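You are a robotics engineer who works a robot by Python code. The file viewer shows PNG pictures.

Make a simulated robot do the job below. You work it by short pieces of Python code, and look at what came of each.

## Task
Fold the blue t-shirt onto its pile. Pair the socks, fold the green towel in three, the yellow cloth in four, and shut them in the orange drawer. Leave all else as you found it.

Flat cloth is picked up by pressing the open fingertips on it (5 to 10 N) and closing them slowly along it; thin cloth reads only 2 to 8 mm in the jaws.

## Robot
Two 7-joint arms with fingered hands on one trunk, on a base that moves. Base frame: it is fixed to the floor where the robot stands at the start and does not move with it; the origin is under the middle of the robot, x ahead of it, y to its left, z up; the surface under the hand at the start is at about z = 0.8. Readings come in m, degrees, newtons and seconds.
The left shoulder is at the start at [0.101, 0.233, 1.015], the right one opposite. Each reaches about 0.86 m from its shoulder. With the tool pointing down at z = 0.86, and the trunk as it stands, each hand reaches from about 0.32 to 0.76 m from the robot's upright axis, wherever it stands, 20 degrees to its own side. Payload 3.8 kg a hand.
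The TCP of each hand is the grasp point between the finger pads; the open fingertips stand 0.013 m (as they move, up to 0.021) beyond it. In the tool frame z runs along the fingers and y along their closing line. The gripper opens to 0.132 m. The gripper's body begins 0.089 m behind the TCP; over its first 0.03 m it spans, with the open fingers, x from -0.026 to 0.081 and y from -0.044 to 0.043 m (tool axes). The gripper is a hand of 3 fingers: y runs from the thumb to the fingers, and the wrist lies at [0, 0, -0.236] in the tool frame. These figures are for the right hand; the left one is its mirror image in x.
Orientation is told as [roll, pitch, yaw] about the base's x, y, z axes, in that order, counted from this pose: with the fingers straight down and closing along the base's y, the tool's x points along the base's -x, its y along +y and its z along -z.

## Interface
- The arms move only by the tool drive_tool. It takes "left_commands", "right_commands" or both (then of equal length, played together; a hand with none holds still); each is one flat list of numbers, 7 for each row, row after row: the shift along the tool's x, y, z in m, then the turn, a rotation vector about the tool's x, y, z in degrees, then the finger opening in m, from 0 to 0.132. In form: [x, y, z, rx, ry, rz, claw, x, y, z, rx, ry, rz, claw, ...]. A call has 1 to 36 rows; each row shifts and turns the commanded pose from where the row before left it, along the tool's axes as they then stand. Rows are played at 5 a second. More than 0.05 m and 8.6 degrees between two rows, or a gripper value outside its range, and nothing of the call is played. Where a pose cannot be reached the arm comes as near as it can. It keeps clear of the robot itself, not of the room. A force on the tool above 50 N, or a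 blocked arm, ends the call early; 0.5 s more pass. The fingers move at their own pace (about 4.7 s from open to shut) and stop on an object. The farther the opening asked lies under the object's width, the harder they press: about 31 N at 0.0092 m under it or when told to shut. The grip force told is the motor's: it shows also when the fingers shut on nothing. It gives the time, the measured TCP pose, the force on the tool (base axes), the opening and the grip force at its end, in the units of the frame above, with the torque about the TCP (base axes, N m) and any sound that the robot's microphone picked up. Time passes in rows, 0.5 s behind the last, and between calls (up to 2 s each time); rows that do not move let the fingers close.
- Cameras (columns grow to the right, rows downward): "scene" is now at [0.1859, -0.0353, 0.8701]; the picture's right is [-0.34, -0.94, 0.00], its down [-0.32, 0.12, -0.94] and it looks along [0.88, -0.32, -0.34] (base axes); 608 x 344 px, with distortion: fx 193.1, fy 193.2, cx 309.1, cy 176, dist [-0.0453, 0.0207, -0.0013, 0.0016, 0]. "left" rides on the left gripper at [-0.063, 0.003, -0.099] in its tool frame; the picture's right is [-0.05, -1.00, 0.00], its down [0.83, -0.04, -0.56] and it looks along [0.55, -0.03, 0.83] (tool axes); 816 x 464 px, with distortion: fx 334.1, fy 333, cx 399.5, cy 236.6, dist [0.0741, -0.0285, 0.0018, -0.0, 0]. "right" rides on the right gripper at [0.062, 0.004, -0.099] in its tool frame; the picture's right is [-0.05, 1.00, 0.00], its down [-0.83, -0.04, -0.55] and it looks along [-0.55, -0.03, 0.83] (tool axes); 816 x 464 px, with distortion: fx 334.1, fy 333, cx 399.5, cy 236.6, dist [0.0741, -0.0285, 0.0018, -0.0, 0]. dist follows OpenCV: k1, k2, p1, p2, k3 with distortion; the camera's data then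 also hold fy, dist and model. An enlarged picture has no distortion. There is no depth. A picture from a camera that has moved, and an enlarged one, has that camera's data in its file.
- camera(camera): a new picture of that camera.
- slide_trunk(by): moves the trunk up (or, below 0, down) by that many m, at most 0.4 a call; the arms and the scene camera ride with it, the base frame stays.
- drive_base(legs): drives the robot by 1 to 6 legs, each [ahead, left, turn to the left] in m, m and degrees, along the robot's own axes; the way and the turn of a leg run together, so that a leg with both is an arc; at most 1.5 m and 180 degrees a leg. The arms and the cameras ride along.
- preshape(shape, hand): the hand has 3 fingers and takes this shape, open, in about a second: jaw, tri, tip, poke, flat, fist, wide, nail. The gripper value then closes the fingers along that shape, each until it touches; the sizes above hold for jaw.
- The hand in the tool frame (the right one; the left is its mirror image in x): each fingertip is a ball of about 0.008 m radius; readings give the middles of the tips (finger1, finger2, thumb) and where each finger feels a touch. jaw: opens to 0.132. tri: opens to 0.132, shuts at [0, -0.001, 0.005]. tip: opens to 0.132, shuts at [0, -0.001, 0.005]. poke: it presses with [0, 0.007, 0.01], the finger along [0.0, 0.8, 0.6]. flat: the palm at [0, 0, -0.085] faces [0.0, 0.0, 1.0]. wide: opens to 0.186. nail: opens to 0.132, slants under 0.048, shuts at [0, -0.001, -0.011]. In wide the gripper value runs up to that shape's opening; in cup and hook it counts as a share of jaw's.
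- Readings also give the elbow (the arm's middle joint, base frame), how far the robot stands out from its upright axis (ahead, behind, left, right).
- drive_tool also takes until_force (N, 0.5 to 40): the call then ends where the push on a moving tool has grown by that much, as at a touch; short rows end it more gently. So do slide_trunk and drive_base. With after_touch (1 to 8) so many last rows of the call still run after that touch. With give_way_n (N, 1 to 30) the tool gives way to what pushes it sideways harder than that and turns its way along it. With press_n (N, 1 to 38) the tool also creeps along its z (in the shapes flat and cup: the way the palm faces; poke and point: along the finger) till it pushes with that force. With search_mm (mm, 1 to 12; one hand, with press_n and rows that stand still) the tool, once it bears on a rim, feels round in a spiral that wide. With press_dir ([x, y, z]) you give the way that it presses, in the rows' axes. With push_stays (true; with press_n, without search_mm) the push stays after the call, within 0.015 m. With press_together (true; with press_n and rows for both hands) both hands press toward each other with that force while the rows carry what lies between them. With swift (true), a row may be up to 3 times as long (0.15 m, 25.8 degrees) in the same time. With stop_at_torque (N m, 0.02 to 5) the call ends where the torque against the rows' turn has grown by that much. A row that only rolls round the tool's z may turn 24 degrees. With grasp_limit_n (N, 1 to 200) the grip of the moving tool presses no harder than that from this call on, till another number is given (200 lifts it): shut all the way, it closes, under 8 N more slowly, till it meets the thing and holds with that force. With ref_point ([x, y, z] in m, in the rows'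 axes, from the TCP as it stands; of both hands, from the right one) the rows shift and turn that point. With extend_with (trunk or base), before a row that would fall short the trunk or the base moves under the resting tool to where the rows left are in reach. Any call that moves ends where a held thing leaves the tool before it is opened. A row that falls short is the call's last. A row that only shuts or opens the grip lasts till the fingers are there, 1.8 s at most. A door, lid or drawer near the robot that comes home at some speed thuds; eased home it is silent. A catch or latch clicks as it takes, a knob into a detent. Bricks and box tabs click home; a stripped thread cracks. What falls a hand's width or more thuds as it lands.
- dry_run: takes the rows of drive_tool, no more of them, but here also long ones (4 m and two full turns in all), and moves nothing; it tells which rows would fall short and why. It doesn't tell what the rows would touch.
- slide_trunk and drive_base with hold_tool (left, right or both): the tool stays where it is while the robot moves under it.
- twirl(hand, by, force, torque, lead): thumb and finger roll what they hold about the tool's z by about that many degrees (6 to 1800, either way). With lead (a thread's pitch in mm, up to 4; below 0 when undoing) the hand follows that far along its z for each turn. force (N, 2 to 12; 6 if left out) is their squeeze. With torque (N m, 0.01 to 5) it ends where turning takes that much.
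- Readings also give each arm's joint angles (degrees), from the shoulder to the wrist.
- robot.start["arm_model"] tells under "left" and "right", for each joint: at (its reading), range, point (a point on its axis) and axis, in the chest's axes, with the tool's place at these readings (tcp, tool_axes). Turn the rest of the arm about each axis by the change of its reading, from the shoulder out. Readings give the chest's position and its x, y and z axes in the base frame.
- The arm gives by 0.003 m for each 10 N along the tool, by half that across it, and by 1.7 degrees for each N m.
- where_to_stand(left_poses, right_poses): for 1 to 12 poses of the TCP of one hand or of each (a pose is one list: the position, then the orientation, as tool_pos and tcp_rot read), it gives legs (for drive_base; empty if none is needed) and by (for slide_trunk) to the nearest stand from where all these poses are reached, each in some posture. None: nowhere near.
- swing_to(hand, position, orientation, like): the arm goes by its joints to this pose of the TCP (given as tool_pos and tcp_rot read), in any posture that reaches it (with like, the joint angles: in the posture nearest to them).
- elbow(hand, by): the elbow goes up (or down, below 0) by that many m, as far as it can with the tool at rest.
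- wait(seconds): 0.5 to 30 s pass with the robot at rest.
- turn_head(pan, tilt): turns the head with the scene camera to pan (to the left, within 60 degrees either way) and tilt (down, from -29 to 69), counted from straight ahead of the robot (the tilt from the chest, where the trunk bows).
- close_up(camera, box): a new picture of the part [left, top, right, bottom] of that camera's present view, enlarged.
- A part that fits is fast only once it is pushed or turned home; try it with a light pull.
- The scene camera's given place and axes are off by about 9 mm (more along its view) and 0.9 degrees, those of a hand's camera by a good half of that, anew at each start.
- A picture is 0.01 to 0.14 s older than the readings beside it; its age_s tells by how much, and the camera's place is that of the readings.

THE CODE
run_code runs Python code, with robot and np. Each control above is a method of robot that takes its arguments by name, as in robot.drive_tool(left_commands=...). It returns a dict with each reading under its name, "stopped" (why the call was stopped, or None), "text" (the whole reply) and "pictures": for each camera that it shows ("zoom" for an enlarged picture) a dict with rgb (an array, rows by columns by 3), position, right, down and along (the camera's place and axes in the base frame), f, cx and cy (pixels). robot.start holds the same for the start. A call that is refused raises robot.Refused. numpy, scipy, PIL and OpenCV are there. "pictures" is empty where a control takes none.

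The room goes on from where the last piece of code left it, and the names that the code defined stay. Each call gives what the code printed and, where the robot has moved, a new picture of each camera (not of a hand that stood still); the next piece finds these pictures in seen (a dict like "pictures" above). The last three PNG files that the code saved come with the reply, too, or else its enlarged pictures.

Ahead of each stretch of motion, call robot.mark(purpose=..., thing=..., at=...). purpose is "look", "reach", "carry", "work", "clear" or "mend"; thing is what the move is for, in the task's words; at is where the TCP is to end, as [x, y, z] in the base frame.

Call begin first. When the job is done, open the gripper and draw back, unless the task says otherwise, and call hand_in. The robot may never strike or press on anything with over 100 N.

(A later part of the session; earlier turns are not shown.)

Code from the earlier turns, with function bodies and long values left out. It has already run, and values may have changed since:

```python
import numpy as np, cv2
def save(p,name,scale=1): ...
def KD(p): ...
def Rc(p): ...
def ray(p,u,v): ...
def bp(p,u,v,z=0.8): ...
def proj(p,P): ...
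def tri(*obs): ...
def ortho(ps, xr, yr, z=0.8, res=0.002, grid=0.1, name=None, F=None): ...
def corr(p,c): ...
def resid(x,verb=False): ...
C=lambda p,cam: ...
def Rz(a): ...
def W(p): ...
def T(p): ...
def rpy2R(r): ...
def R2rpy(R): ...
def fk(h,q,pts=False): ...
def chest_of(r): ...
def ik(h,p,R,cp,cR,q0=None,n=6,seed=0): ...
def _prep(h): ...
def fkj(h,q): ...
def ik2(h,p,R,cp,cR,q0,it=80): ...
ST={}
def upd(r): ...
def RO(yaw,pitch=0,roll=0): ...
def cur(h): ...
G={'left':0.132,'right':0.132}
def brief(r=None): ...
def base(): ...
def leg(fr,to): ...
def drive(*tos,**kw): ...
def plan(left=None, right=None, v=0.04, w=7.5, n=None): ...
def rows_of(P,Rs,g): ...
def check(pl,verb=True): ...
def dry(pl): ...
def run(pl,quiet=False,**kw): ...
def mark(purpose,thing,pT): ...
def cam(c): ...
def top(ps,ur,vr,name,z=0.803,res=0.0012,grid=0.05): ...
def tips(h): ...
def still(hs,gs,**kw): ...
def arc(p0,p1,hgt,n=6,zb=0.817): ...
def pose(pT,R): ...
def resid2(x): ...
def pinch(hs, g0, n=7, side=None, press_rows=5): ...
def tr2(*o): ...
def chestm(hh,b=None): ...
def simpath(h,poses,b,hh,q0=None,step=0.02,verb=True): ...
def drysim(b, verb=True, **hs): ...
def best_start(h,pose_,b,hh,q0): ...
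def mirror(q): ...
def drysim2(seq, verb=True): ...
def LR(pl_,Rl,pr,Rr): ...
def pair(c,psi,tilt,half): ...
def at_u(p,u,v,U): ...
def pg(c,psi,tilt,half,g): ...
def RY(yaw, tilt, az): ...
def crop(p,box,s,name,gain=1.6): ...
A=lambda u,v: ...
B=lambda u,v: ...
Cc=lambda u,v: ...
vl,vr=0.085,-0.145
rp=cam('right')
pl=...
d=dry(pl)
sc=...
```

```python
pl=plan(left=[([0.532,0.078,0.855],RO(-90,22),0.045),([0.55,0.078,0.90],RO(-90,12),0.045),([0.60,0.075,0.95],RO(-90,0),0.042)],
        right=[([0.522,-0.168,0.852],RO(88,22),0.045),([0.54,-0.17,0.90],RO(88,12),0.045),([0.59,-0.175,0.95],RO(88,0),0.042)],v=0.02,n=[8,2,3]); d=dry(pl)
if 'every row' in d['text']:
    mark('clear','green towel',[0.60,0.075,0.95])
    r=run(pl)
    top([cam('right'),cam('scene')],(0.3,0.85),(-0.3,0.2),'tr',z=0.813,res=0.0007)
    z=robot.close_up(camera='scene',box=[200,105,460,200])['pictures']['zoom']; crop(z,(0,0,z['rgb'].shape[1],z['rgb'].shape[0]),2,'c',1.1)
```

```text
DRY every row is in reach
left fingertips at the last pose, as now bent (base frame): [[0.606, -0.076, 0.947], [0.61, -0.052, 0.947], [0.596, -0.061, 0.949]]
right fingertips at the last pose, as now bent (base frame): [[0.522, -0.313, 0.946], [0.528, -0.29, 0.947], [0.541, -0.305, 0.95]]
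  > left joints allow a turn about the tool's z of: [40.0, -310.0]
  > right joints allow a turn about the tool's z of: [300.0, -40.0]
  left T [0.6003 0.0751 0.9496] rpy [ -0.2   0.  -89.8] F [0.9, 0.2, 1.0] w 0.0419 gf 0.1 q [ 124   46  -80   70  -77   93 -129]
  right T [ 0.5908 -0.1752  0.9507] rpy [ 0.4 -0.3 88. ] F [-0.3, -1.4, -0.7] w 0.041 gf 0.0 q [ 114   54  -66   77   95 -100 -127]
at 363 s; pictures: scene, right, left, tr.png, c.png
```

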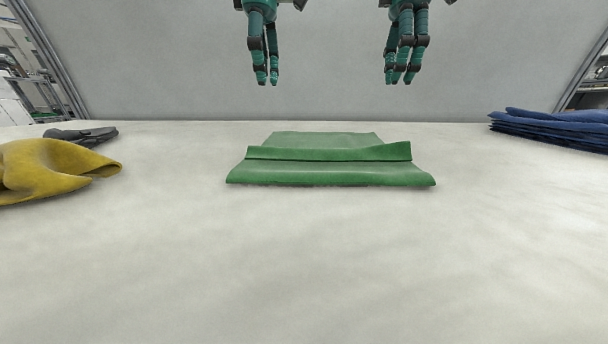

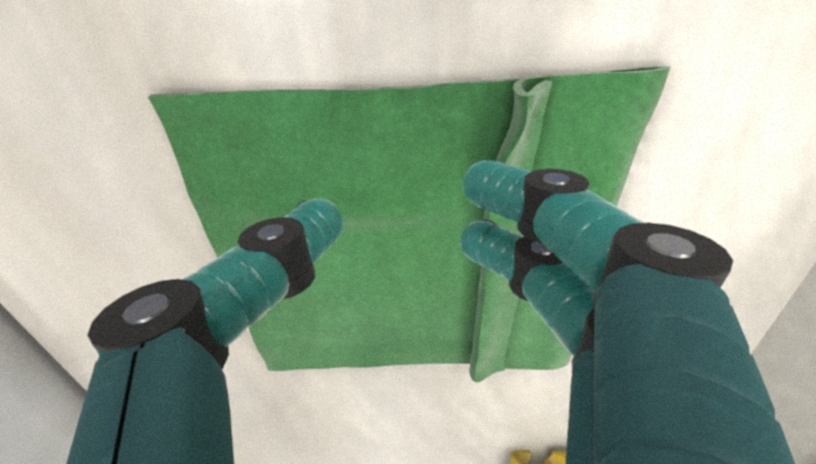

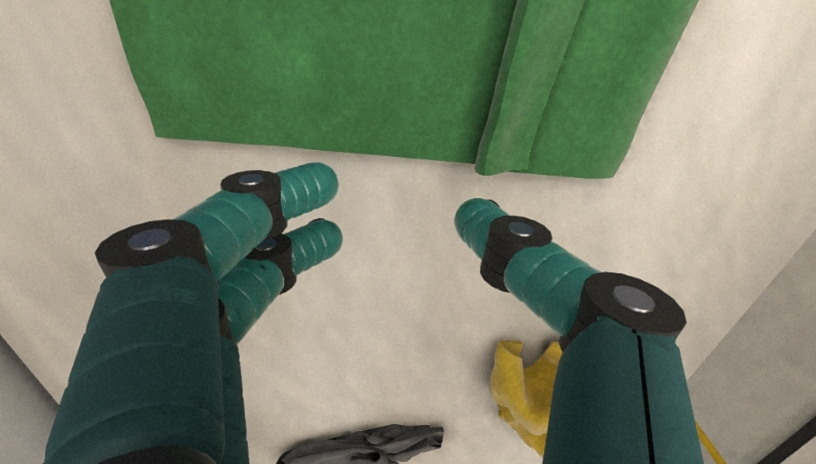

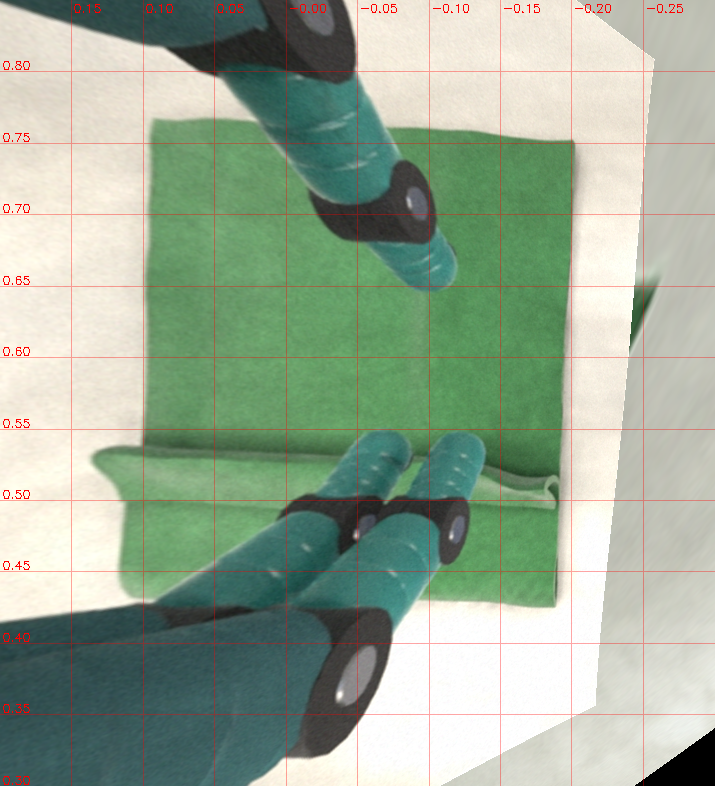

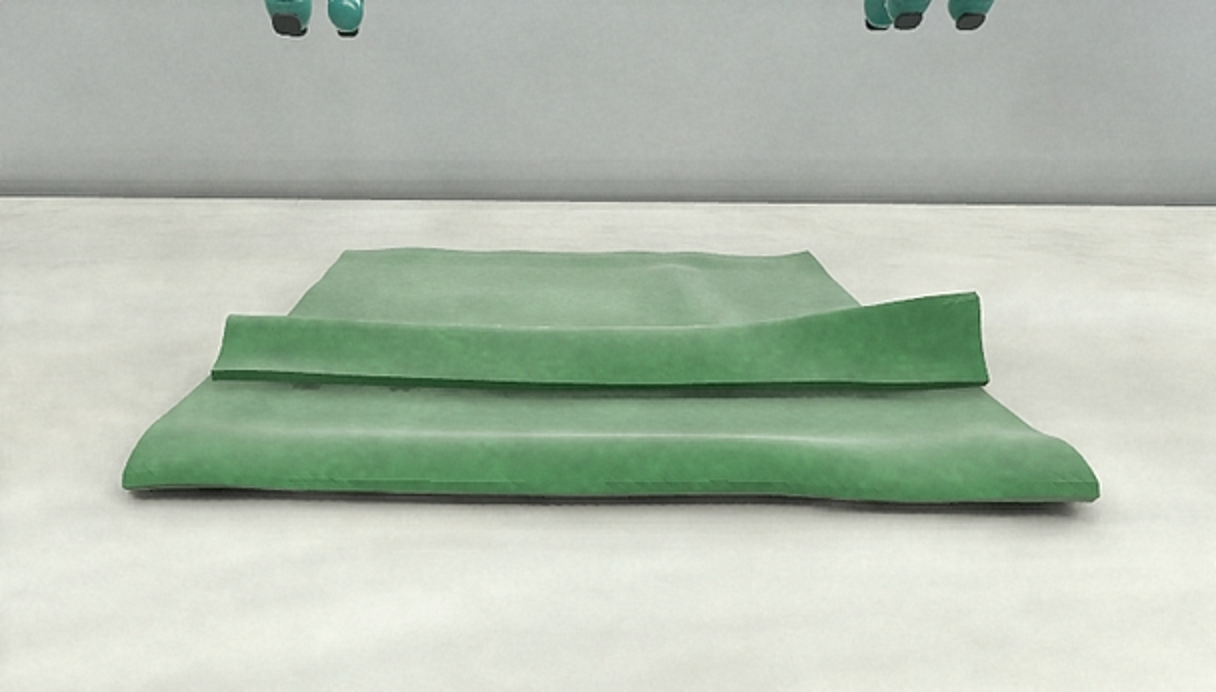

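```python
pl=plan(left=[([0.50,0.05,0.90],RO(-92,-4),0.012),([0.478,0.045,0.838],RO(-92,-4),0.008)],
        right=[([0.49,-0.14,0.90],RO(88,-4),0.012),([0.471,-0.14,0.836],RO(88,-4),0.008)],v=[0.025,0.015]); d=dry(pl)
def spread(hs,g0,g1,keep,n=4):
    # open while pressing; keep[h]=+1: the two fingers stay, -1: the thumb stays
    k=int(np.ceil((g1-g0)/0.005)); gs=np.linspace(g0,g1,k+1)[1:]; kw={}
    for h in hs:
        kw[h+'_commands']=sum([[0,-keep[h]*(g1-g0)/k/2,0,0,0,0,float(g)] for g in gs],[]); G[h]=float(g1)
    r=upd(robot.drive_tool(**kw,**({'press_n':n} if n else {}))); brief(r); return r
if 'every row' in d['text']:
    mark('mend','green towel',[0.52,0.045,0.825])
    r=run(pl,quiet=True)
    r=still(['left','right'],[0.008]*7,press_n=4); brief(r)
```

```text
DRY every row is in reach
left fingertips at the last pose, as now bent (base frame): [[0.502, -0.084, 0.835], [0.507, -0.06, 0.835], [0.447, -0.056, 0.832]]
right fingertips at the last pose, as now bent (base frame): [[0.397, -0.247, 0.827], [0.403, -0.224, 0.828], [0.457, -0.251, 0.833]]
  > left joints allow a turn about the tool's z of: [70.0, -270.0]
  > right joints allow a turn about the tool's z of: [280.0, -70.0]
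  left T [0.4781 0.0453 0.8325] rpy [  4.2   0.3 -92.2] F [0.8, 0.1, 0.9] w 0.0079 gf 0.1 q [ 114   52  -84  108  -91   80 -101]
  right T [ 0.472  -0.1401  0.8234] rpy [-4.   0.1 87.8] F [-0.6, -1.7, 1.9] w 0.0095 gf 0.1 q [101  58 -72 114  83 -87 -99]
at 367 s; pictures: scene, right, left
```

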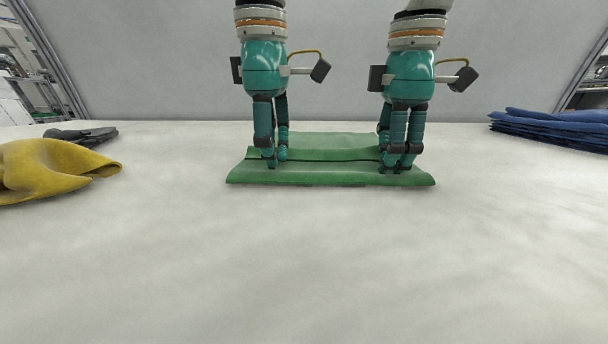

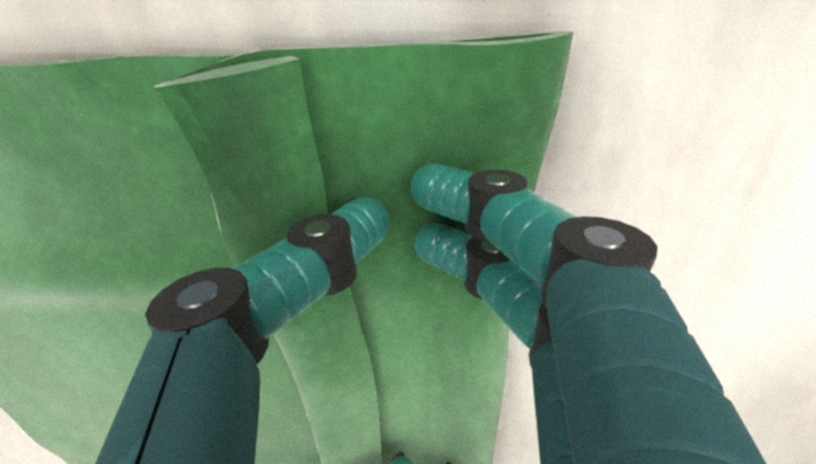

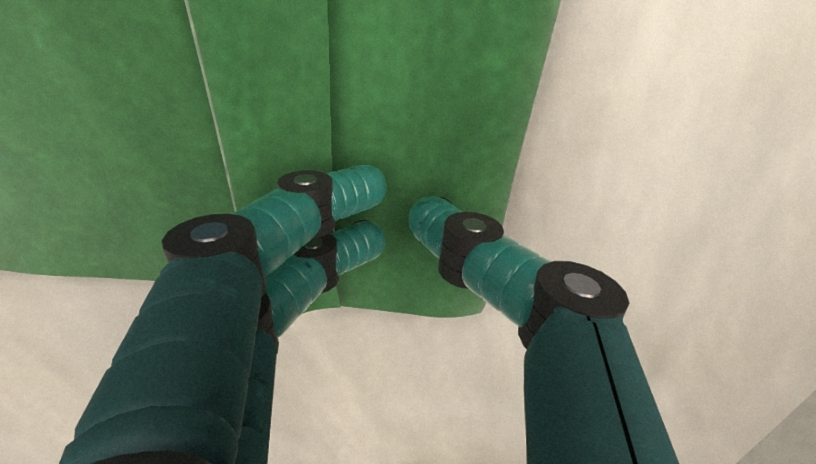

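```python
r=still(['left','right'],[0.008]*6,press_n=5); print([(T(cur(h)[0]).round(4),ST[h+'_force']) for h in ('left','right')])
r=spread(['left','right'],0.008,0.098,{'left':-1,'right':1},n=4)
```

```text
[(array([0.4781, 0.0456, 0.8256]), [1.3, 0.5, 2.1]), (array([ 0.4722, -0.1399,  0.8225]), [-0.7, -1.8, 4.7])]
  > left joints allow a turn about the tool's z of: [60.0, -280.0]
  > right joints allow a turn about the tool's z of: [280.0, -60.0]
  left T [0.5235 0.0433 0.8257] rpy [  3.8   0.1 -92.2] F [1.3, 0.5, 3.8] w 0.0982 gf 0.0 q [ 113   49  -84   97  -90   79 -110]
  right T [ 0.517  -0.1416  0.8253] rpy [-3.6 -0.1 87.7] F [-0.9, -1.0, 3.4] w 0.1024 gf 0.1 q [ 102   56  -71  103   84  -87 -107]
at 373 s; pictures: scene, right, left
```

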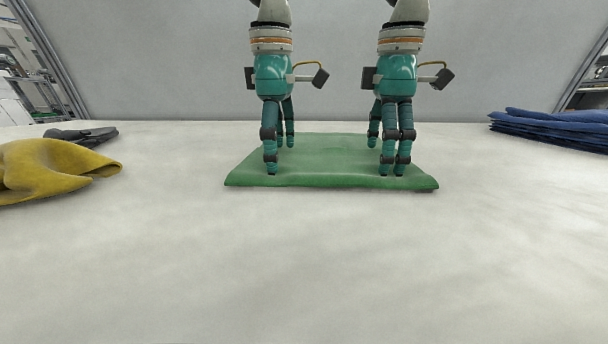

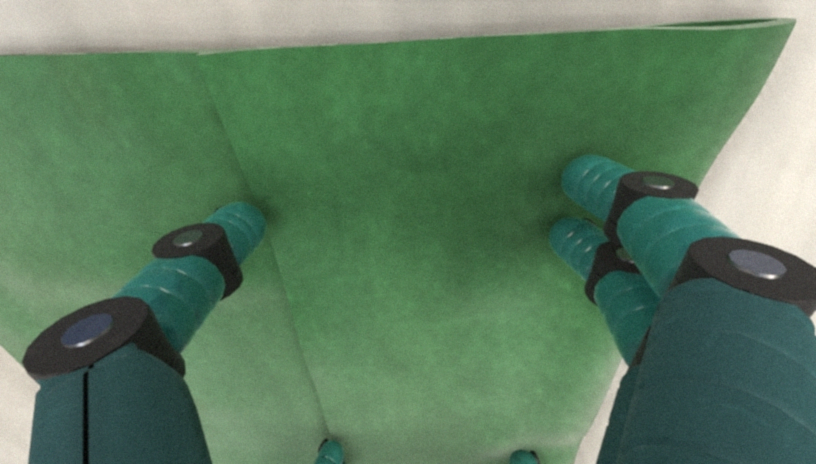

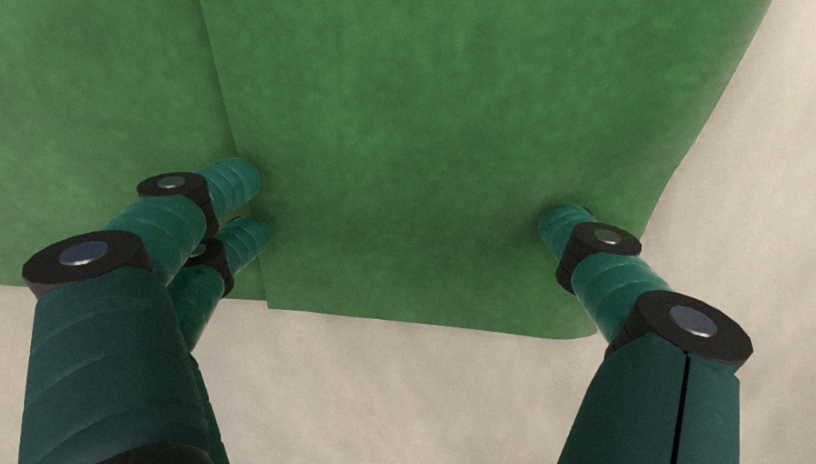

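```python
pl=plan(left=[([0.535,0.048,0.86],RO(-92,-2),0.09),([0.655,0.072,0.885],RO(-92,0),0.036)],
        right=[([0.53,-0.148,0.86],RO(88,-2),0.09),([0.643,-0.178,0.885],RO(88,0),0.036)],v=0.02,n=[2,9]); d=dry(pl)
if 'every row' in d['text']:
    mark('reach','green towel',[0.725,0.072,0.82])
    r=run(pl,quiet=True)
    b=base(); r=drive([b[0]+0.07,b[1],b[2]])
    rp,lp=cam('right'),cam('left')
    top([rp],(0.35,0.85),(-0.3,0.2),'tr',z=0.809,res=0.0006,grid=0.025)
    top([lp],(0.35,0.85),(-0.3,0.2),'tl',z=0.809,res=0.0006,grid=0.025)
```

```text
DRY every row is in reach
left fingertips at the last pose, as now bent (base frame): [[0.706, -0.104, 0.88], [0.712, -0.081, 0.88], [0.594, -0.062, 0.88]]
right fingertips at the last pose, as now bent (base frame): [[0.524, -0.314, 0.879], [0.53, -0.291, 0.879], [0.642, -0.333, 0.881]]
base [ 0.067  -0.0273  0.3   ]
  left T [0.725  0.0722 0.884 ] rpy [  0.4  -0.  -91.9] F [0.5, 0.2, 1.1] w 0.035 gf 0.0 q [ 117   36  -80   51  -83   89 -142]
  right T [ 0.7127 -0.1777  0.8838] rpy [-0.6  0.1 88.2] F [0.0, -1.7, -0.7] w 0.0351 gf 0.3 q [ 110   46  -70   63   89  -94 -137]
at 377 s; pictures: scene, right, left, tr.png, tl.png
```

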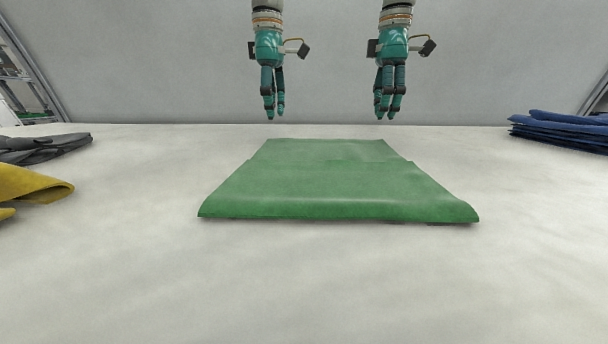

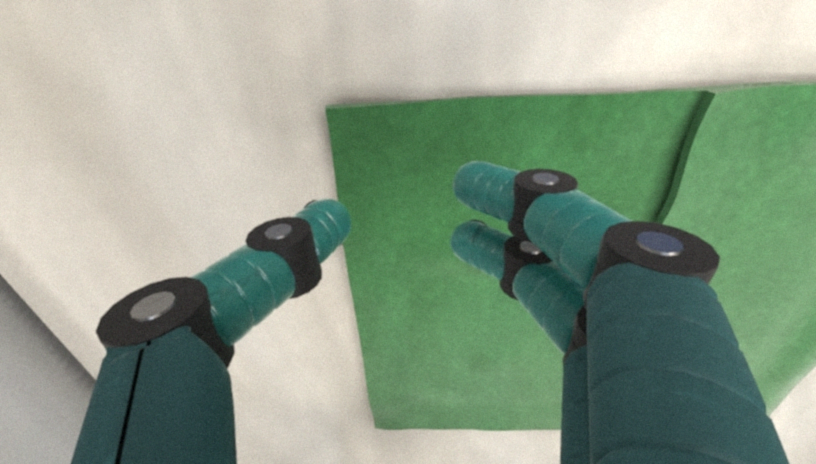

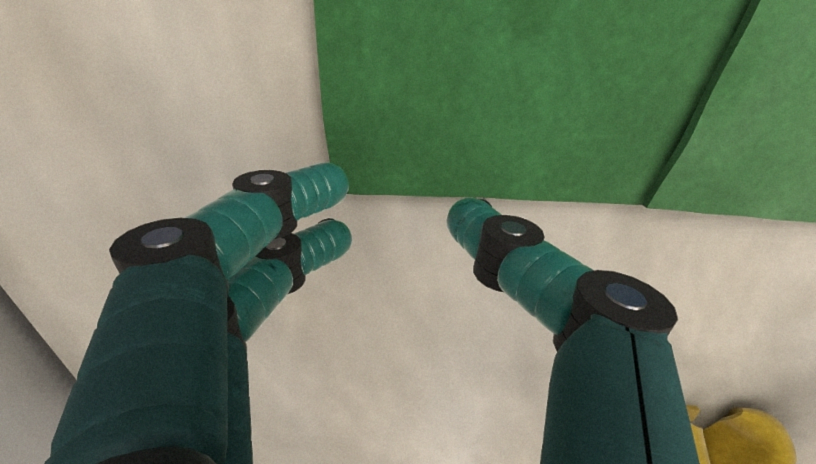

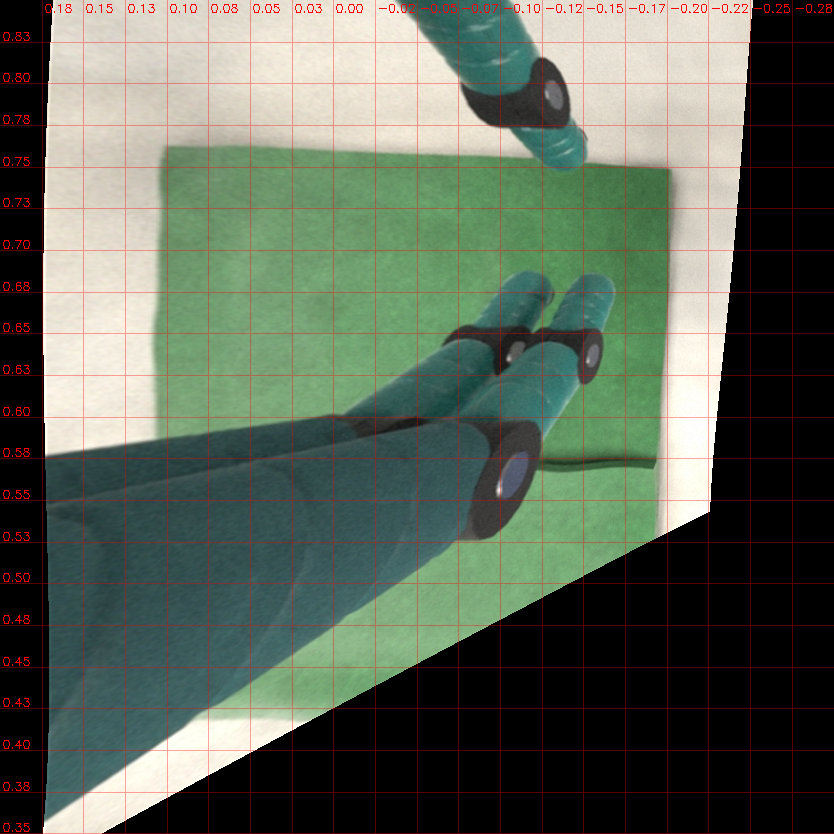

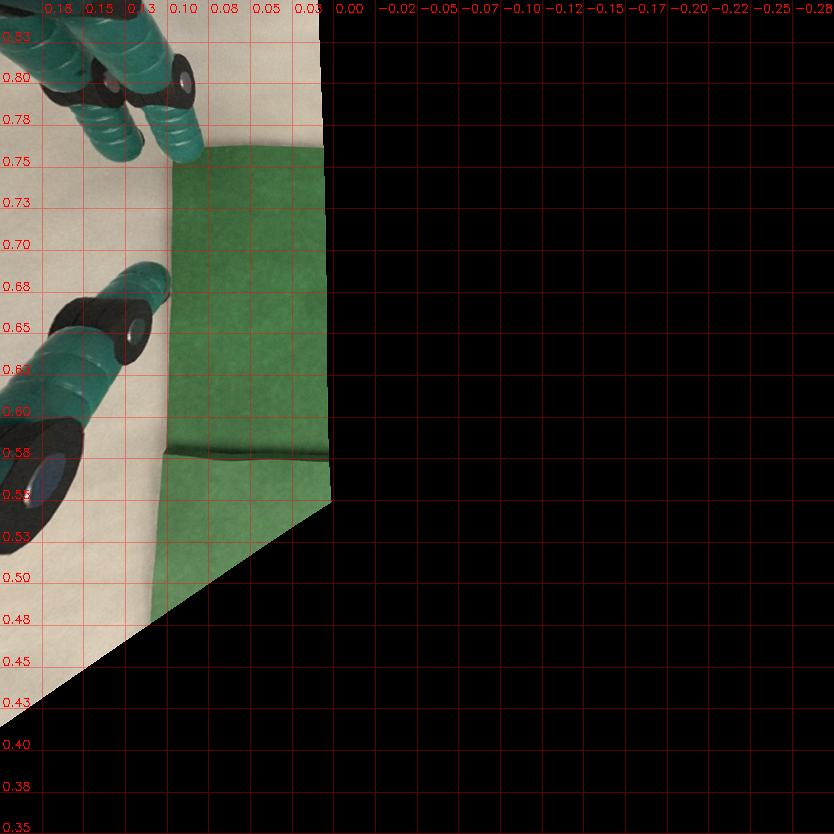

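```python
pl=plan(left=[([0.734,0.075,0.827],RO(-92,0),0.033)],right=[([0.721,-0.18,0.826],RO(88,0),0.033)],v=0.018); d=dry(pl)
if 'every row' in d['text']:
    r=run(pl,quiet=True)
    r=pinch(['left','right'],0.033,n=7,press_rows=5,side={'left':-1,'right':1}); print(ST['left_fingertips'],ST['right_fingertips'])
```

```text
DRY every row is in reach
left fingertips at the last pose, as now bent (base frame): [[0.754, -0.111, 0.821], [0.759, -0.088, 0.822], [0.705, -0.086, 0.823]]
right fingertips at the last pose, as now bent (base frame): [[0.633, -0.343, 0.821], [0.639, -0.32, 0.821], [0.687, -0.346, 0.822]]
pressed [('left', array([0.7339, 0.0751, 0.8224]), [1.6, 0.3, 6.6]), ('right', array([ 0.7207, -0.1796,  0.818 ]), [-1.3, -1.9, 6.8])] None
  > left joints allow a turn about the tool's z of: [30.0, -310.0]
  > right joints allow a turn about the tool's z of: [310.0, -30.0]
  left T [0.7175 0.0754 0.8193] rpy [  0.2  -0.1 -91.8] F [2.4, 0.1, 7.1] w 0.012 gf 31.2 q [ 112   36  -82   54  -85   84 -141]
  right T [ 0.7044 -0.1791  0.8154] rpy [-0.3 -0.1 88. ] F [1.5, -1.5, 7.0] w 0.0131 gf 30.7 q [ 103   45  -70   65   86  -88 -136]
[[-0.0121, 0.0089, 0.003], [0.0119, 0.0095, 0.0027], [0.0, -0.005, -0.0012]] [[0.0119, 0.0089, 0.0023], [-0.0118, 0.0082, 0.0023], [0.0, -0.0069, -0.0011]]
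at 382 s; pictures: scene, right, left
```

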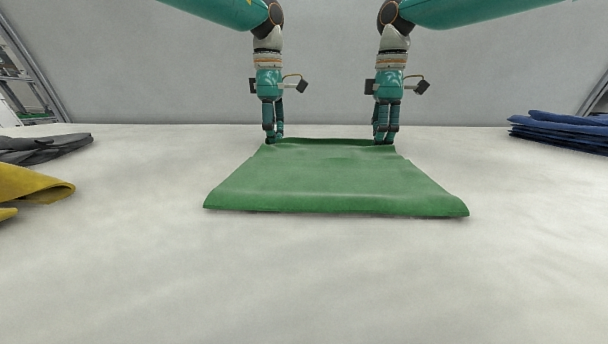

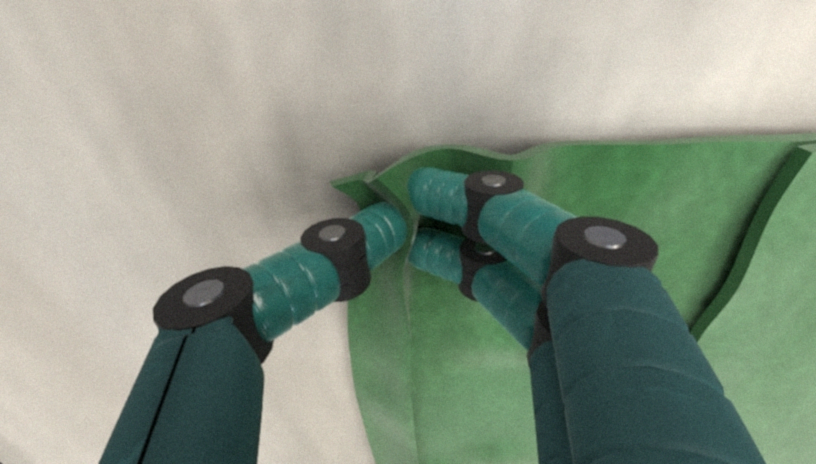

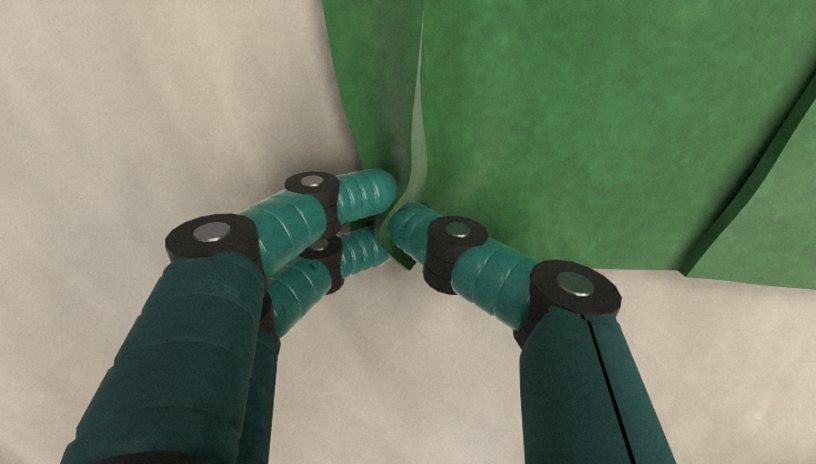

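```python
sc=cam('scene'); rp,lp=cam('right'),cam('left')
fl,fr=T(bp(lp,688,276,0.813)),T(bp(rp,812,150,0.813)); print('flap edge',fl,fr,'fold',T(bp(sc,204,208,0.81)),T(bp(sc,469,215,0.81)))
eL=2*(fl[0]+0.017)-0.7175; eR=2*(fr[0]+0.017)-0.7044; print(eL,eR)
pl=plan(left=[([0.69,0.077,0.875],RO(-92,-3),0),([0.60,0.08,0.94],RO(-92,-12),0),([0.53,0.083,0.905],RO(-92,-20),0),([eL,0.085,0.857],RO(-92,-22),0)],
        right=[([0.68,-0.178,0.872],RO(88,-3),0),([0.59,-0.175,0.937],RO(88,-12),0),([0.52,-0.172,0.902],RO(88,-20),0),([eR,-0.170,0.853],RO(88,-22),0)],v=0.018); d=dry(pl)
if 'every row' in d['text'] and 0.45<eL<0.52 and 0.44<eR<0.51:
    mark('work','green towel',[eL,0.085,0.857])
    r=run(pl)
    top([cam('right'),cam('left')],(0.35,0.75),(-0.3,0.2),'tr',z=0.82,res=0.0006,grid=0.025)
```

```text
flap edge [0.5972 0.1009 0.813 ] [ 0.5839 -0.1939  0.813 ] fold [0.4361 0.1014 0.81  ] [ 0.4274 -0.189   0.81  ]
0.5108016005951468 0.4973893340546486
DRY every row is in reach
left fingertips at the last pose, as now bent (base frame): [[0.522, -0.046, 0.855], [0.529, -0.023, 0.855], [0.512, -0.031, 0.853]]
right fingertips at the last pose, as now bent (base frame): [[0.435, -0.288, 0.843], [0.442, -0.265, 0.845], [0.45, -0.28, 0.853]]
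  > left joints allow a turn about the tool's z of: [90.0, -270.0]
  > right joints allow a turn about the tool's z of: [270.0, -90.0]
  left T [0.5101 0.0858 0.8539] rpy [ 21.7   0.8 -92. ] F [0.9, 0.4, 1.2] w 0.0103 gf 31.0 q [ 112   62  -83  134 -112   82  -82]
  right T [ 0.497  -0.1705  0.8493] rpy [-21.4  -0.6  87.9] F [-0.1, -1.3, -0.2] w 0.0104 gf 31.0 q [ 98  67 -69 140  66 -90 -82]
at 387 s; pictures: scene, right, left, tr.png
```

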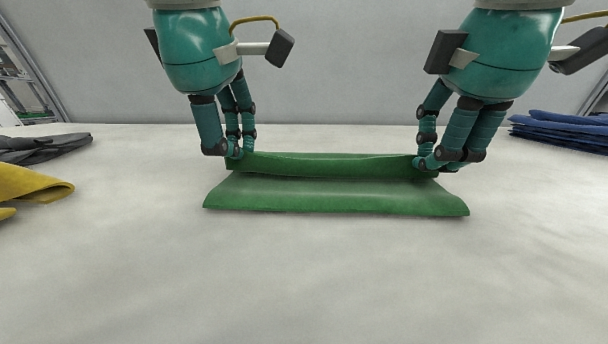

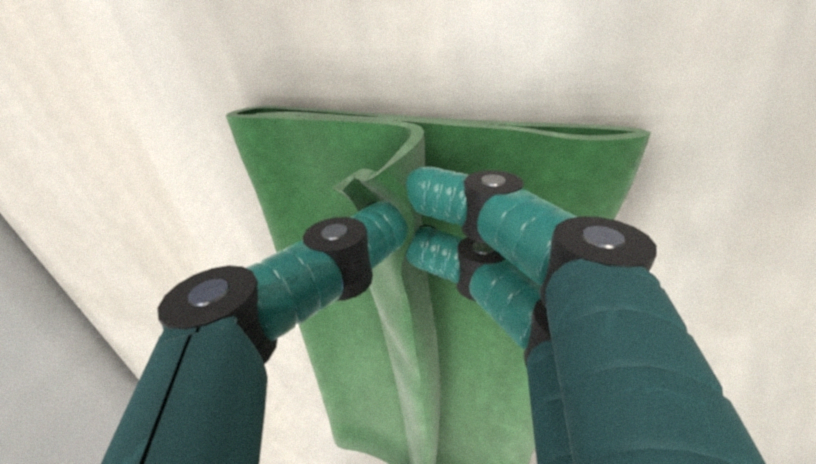

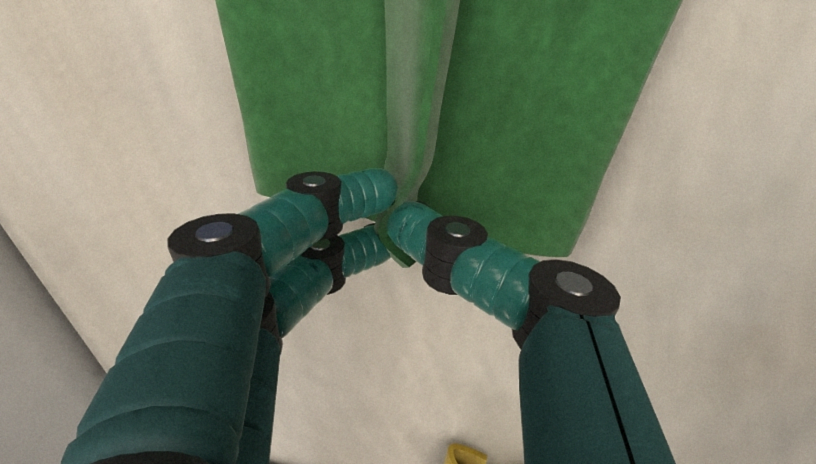

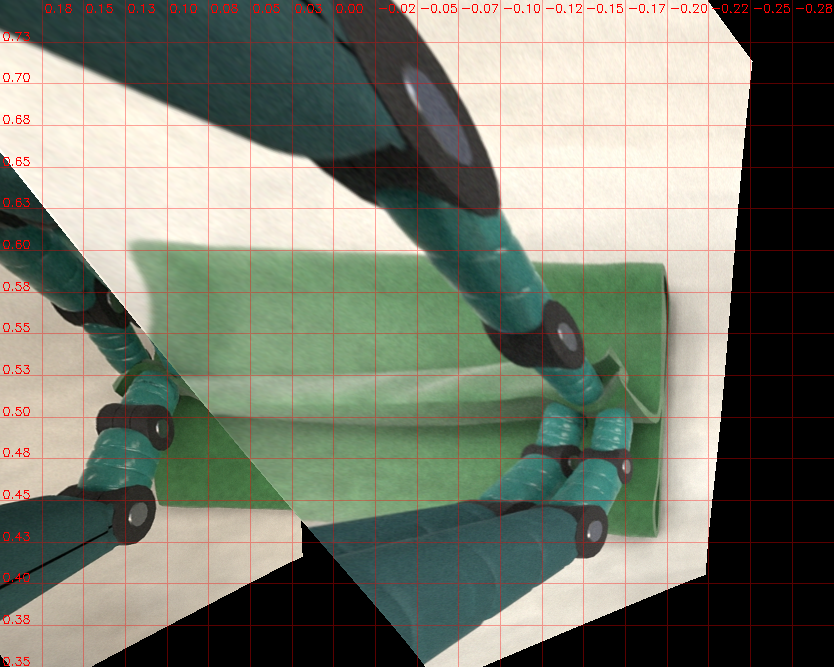

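```python
pl=plan(left=[([0.493,0.086,0.852],RO(-92,-16),0.035),([0.435,0.088,0.848],RO(-92,-5),0.035),([0.425,0.088,0.88],RO(-92,0),0.035),([0.47,0.085,0.95],RO(-92,0),0.04)],
        right=[([0.48,-0.17,0.848],RO(88,-16),0.035),([0.422,-0.168,0.844],RO(88,-5),0.035),([0.413,-0.168,0.877],RO(88,0),0.035),([0.46,-0.17,0.95],RO(88,0),0.04)],v=[0.02,0.01,0.015,0.03],n=[7,2,2,2]); d=dry(pl)
if 'every row' in d['text']:
    mark('clear','green towel',[0.47,0.085,0.95])
    r=run(pl)
    top([cam('right'),cam('left')],(0.35,0.75),(-0.3,0.2),'tr',z=0.82,res=0.0006,grid=0.025)
```

```text
DRY every row is in reach
left fingertips at the last pose, as now bent (base frame): [[0.482, -0.037, 0.947], [0.488, -0.014, 0.947], [0.472, -0.022, 0.951]]
right fingertips at the last pose, as now bent (base frame): [[0.397, -0.279, 0.947], [0.404, -0.256, 0.947], [0.415, -0.271, 0.95]]
  > left joints allow a turn about the tool's z of: [80.0, -290.0]
  > right joints allow a turn about the tool's z of: [270.0, -80.0]
  left T [0.4701 0.0854 0.9503] rpy [ -0.   -0.2 -92.2] F [0.4, 0.2, 1.0] w 0.0398 gf 0.0 q [122  65 -73 122 -73  90 -98]
  right T [ 0.4595 -0.17    0.9502] rpy [-0.4  0.  88.5] F [-0.4, -2.0, -0.7] w 0.0395 gf 0.2 q [110  69 -59 127 105 -98 -93]
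at 391 s; pictures: scene, right, left, tr.png
```

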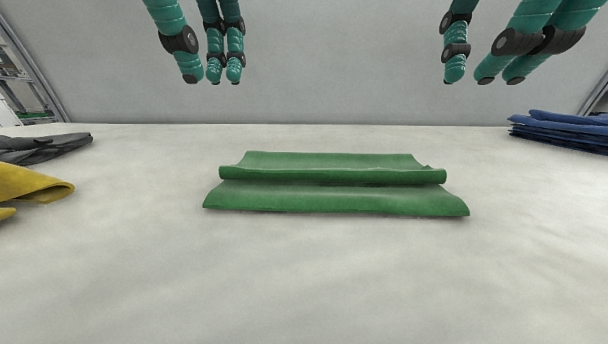

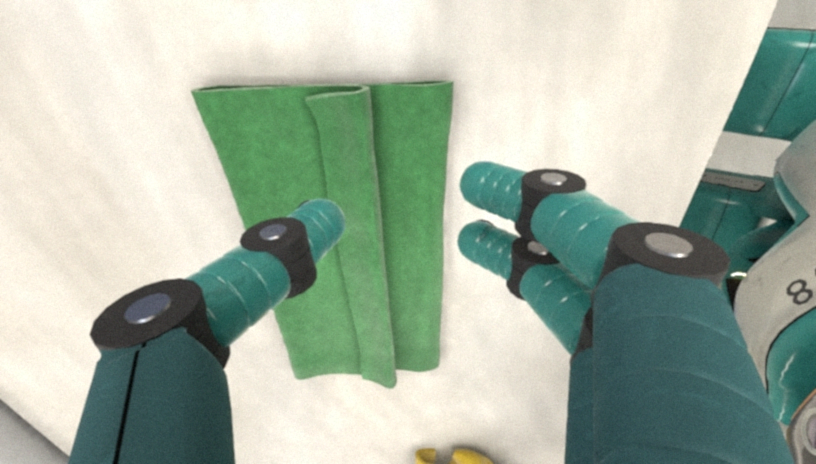

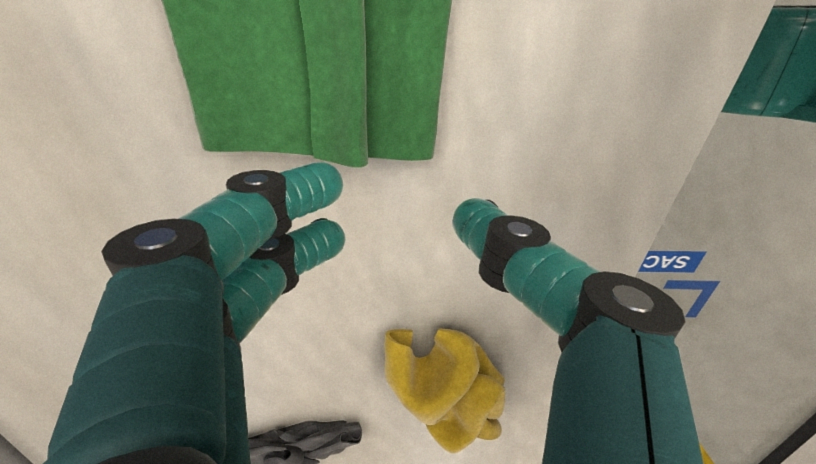

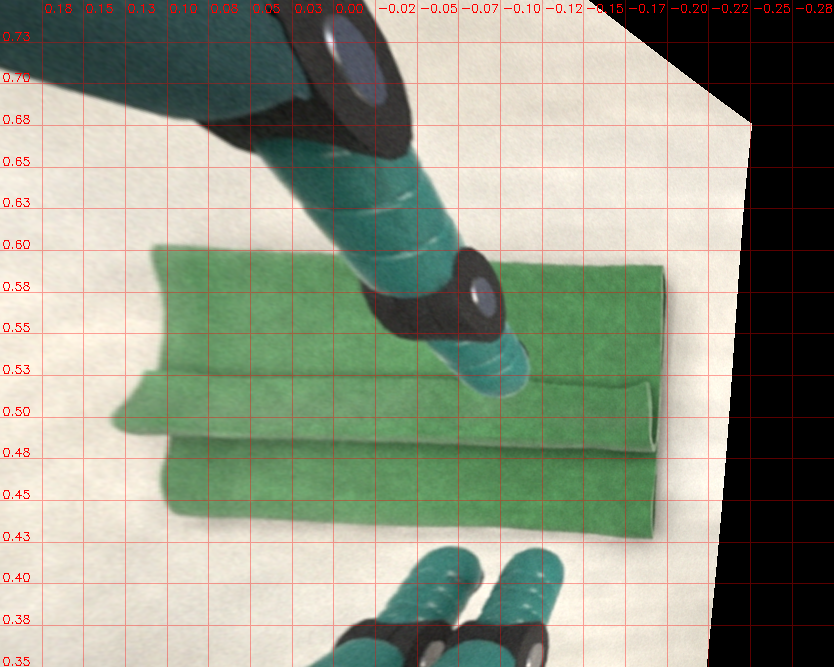

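```python
ps=cam('scene'); pl_=cam('left'); pr_=cam('right')
save(ps['rgb'],'s.png') if False else None
from PIL import Image
Image.fromarray(ps['rgb']).resize((1216,688)).save('s.png'); Image.fromarray(pl_['rgb']).save('l.png'); Image.fromarray(pr_['rgb']).save('r.png')
print(cur('left'),cur('right'),base())
```

```text
(array([ 0.4772, -0.0234,  0.9503]), array([[ 0.2639,  0.9646, -0.0009],
       [ 0.9646, -0.2639, -0.0034],
       [-0.0035,  0.    , -1.    ]])) (array([ 0.409 , -0.2697,  0.9502]), array([[-0.2521, -0.9677,  0.0068],
       [-0.9677,  0.2521, -0.0018],
       [ 0.    , -0.007 , -1.    ]])) [ 0.0674 -0.0273  0.3   ]
at 391 s; pictures: s.png, l.png, r.png
```

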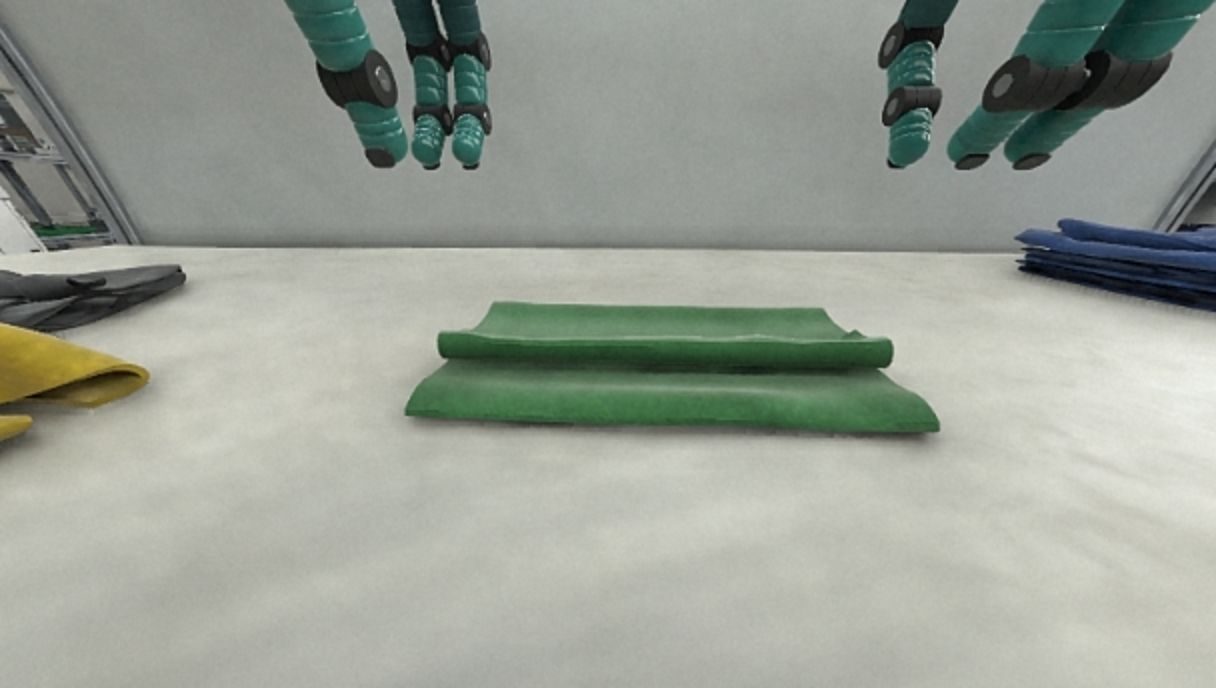

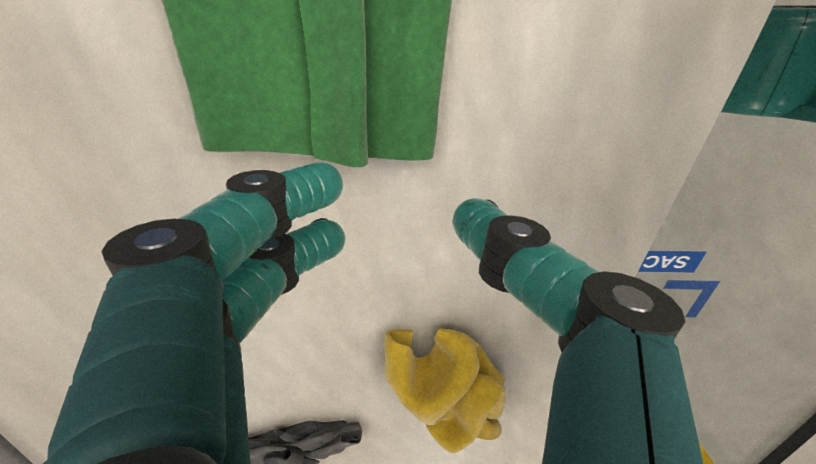

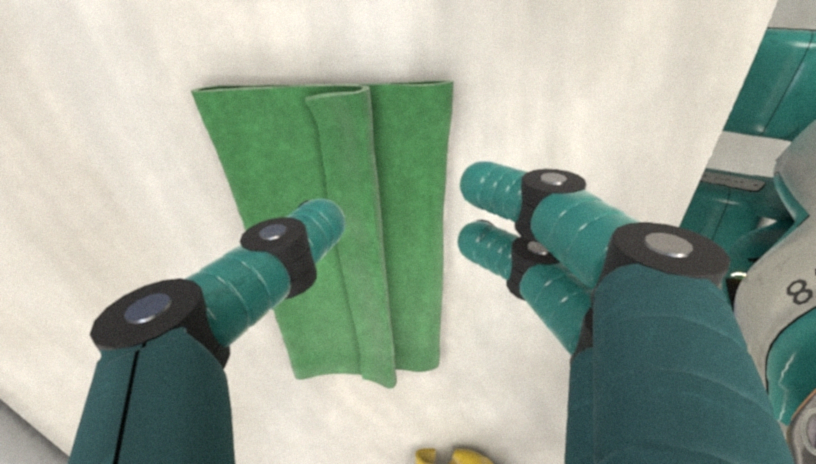

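```python
top([pr_],(0.38,0.66),(-0.26,0.16),'t1.png',z=0.82,res=0.0006,grid=0.02)
top([pl_],(0.38,0.66),(-0.10,0.16),'t2.png',z=0.82,res=0.0006,grid=0.02)
```

```text
at 391 s; pictures: t1.png.png, t2.png.png
```

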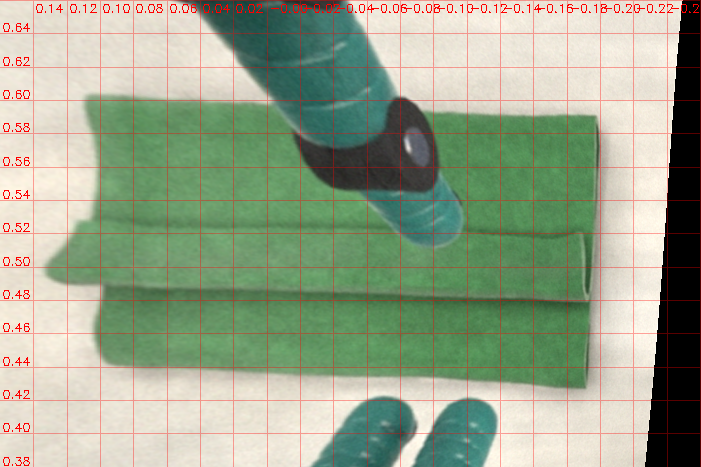

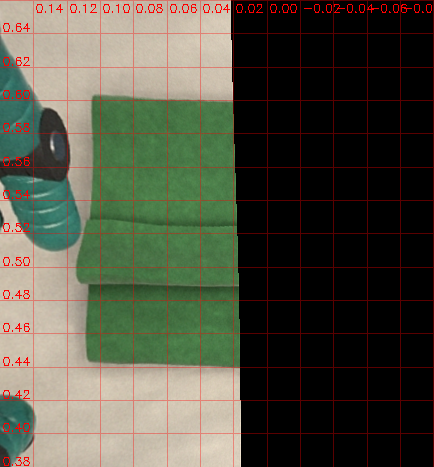

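```python
mark('work','green towel',(0.552,0.045,0.83))
pl=plan(left=[((0.535,0.055,0.885),RO(-92,3),0.012),((0.553,0.045,0.838),RO(-92,4),0.008)],
        right=[((0.527,-0.148,0.885),RO(88,3),0.012),((0.546,-0.14,0.838),RO(88,4),0.008)],v=[0.025,0.012])
check(pl); run(pl)
r=still(['left','right'],[0.008]*10,press_n=4); brief(r)
print(tips('left').round(3),tips('right').round(3))
```

```text
left rows 9 ik max err 0.0003 at 6 end q [ 112.   50.  -81.   99.  -83.   84. -109.]
right rows 9 ik max err 0.0003 at 6 end q [ 101.   56.  -68.  105.   92.  -92. -106.]
  > left joints allow a turn about the tool's z of: [60.0, -280.0]
  > right joints allow a turn about the tool's z of: [280.0, -60.0]
  left T [0.5532 0.0464 0.8376] rpy [ -3.8   0.3 -91.8] F [0.8, 0.2, 1.0] w 0.0064 gf 0.0 q [ 112   50  -81  100  -83   84 -109]
  right T [ 0.5463 -0.1401  0.8369] rpy [ 3.9  0.1 88. ] F [-0.1, -1.6, -0.5] w 0.0073 gf 0.1 q [ 100   56  -68  105   91  -92 -106]
  > left joints allow a turn about the tool's z of: [60.0, -280.0]
  > right joints allow a turn about the tool's z of: [270.0, -60.0]
  left T [0.5532 0.0463 0.8312] rpy [ -3.7   0.3 -91.8] F [1.0, 0.4, 1.6] w 0.0073 gf 0.0 q [ 112   50  -81   99  -84   84 -108]
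  right T [ 0.5457 -0.14    0.8265] rpy [ 3.8  0.1 88. ] F [-0.8, -2.5, 3.5] w 0.0081 gf 0.0 q [  99   55  -68  105   90  -91 -106]
[[0.564 0.034 0.824]
 [0.565 0.057 0.826]
 [0.54  0.046 0.829]] [[ 0.533 -0.152  0.822]
 [ 0.534 -0.128  0.822]
 [ 0.559 -0.14   0.822]]
at 396 s; pictures: scene, right, left
```

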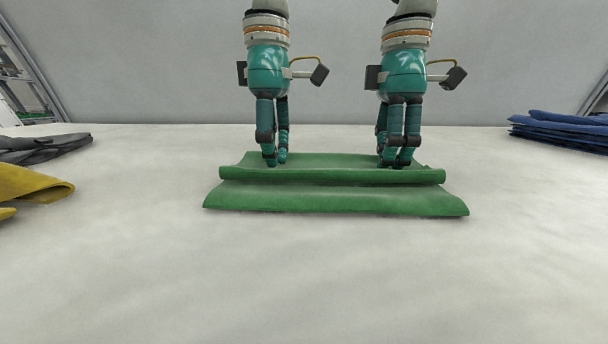

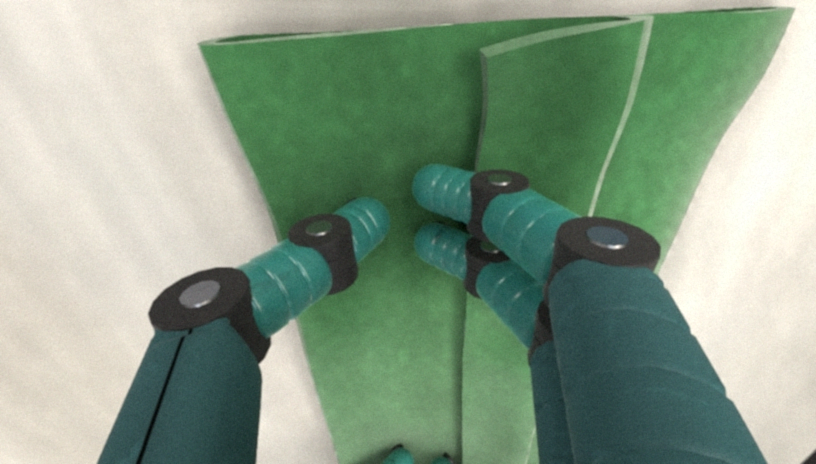

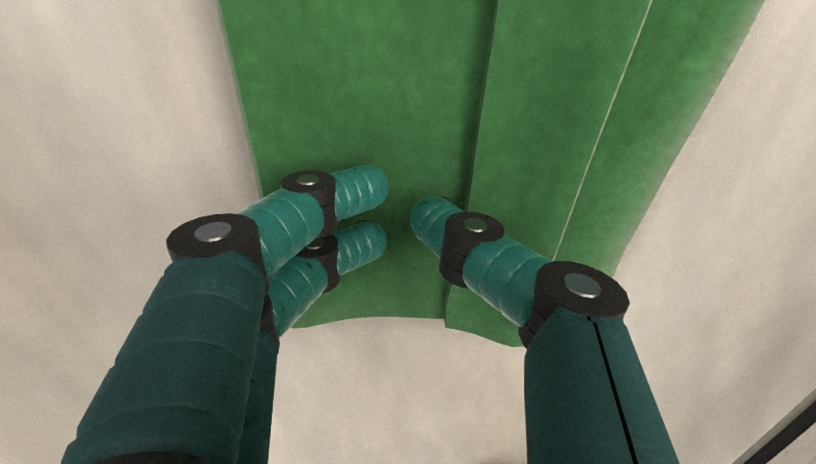

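```python
r=still(['left','right'],[0.008]*4,press_n=4.5); brief(r)
spread(['left','right'],0.008,0.104,{'left':1,'right':-1},n=4)
print(tips('left').round(3),tips('right').round(3))
```

```text
> left joints allow a turn about the tool's z of: [60.0, -280.0]
  > right joints allow a turn about the tool's z of: [270.0, -60.0]
  left T [0.553  0.0459 0.8287] rpy [ -3.7   0.3 -91.8] F [1.7, 0.6, 3.8] w 0.0069 gf 0.1 q [ 111   50  -82   99  -84   83 -108]
  right T [ 0.5456 -0.1396  0.8259] rpy [ 3.7  0.  88. ] F [-0.8, -2.1, 4.7] w 0.0086 gf 0.0 q [  99   55  -68  105   90  -91 -106]
  > left joints allow a turn about the tool's z of: [70.0, -270.0]
  > right joints allow a turn about the tool's z of: [270.0, -70.0]
  left T [0.5047 0.047  0.8299] rpy [ -3.6   0.3 -91.9] F [1.2, 0.7, 3.7] w 0.1088 gf 0.2 q [ 111   52  -81  111  -85   83 -100]
  right T [ 0.4975 -0.1381  0.8263] rpy [ 3.5  0.1 88. ] F [0.3, -2.2, 3.1] w 0.1047 gf 0.1 q [ 98  58 -67 116  89 -91 -97]
[[0.569 0.033 0.82 ]
 [0.568 0.057 0.821]
 [0.443 0.049 0.829]] [[ 0.437 -0.148  0.825]
 [ 0.439 -0.124  0.825]
 [ 0.562 -0.14   0.819]]
at 402 s; pictures: scene, right, left
```

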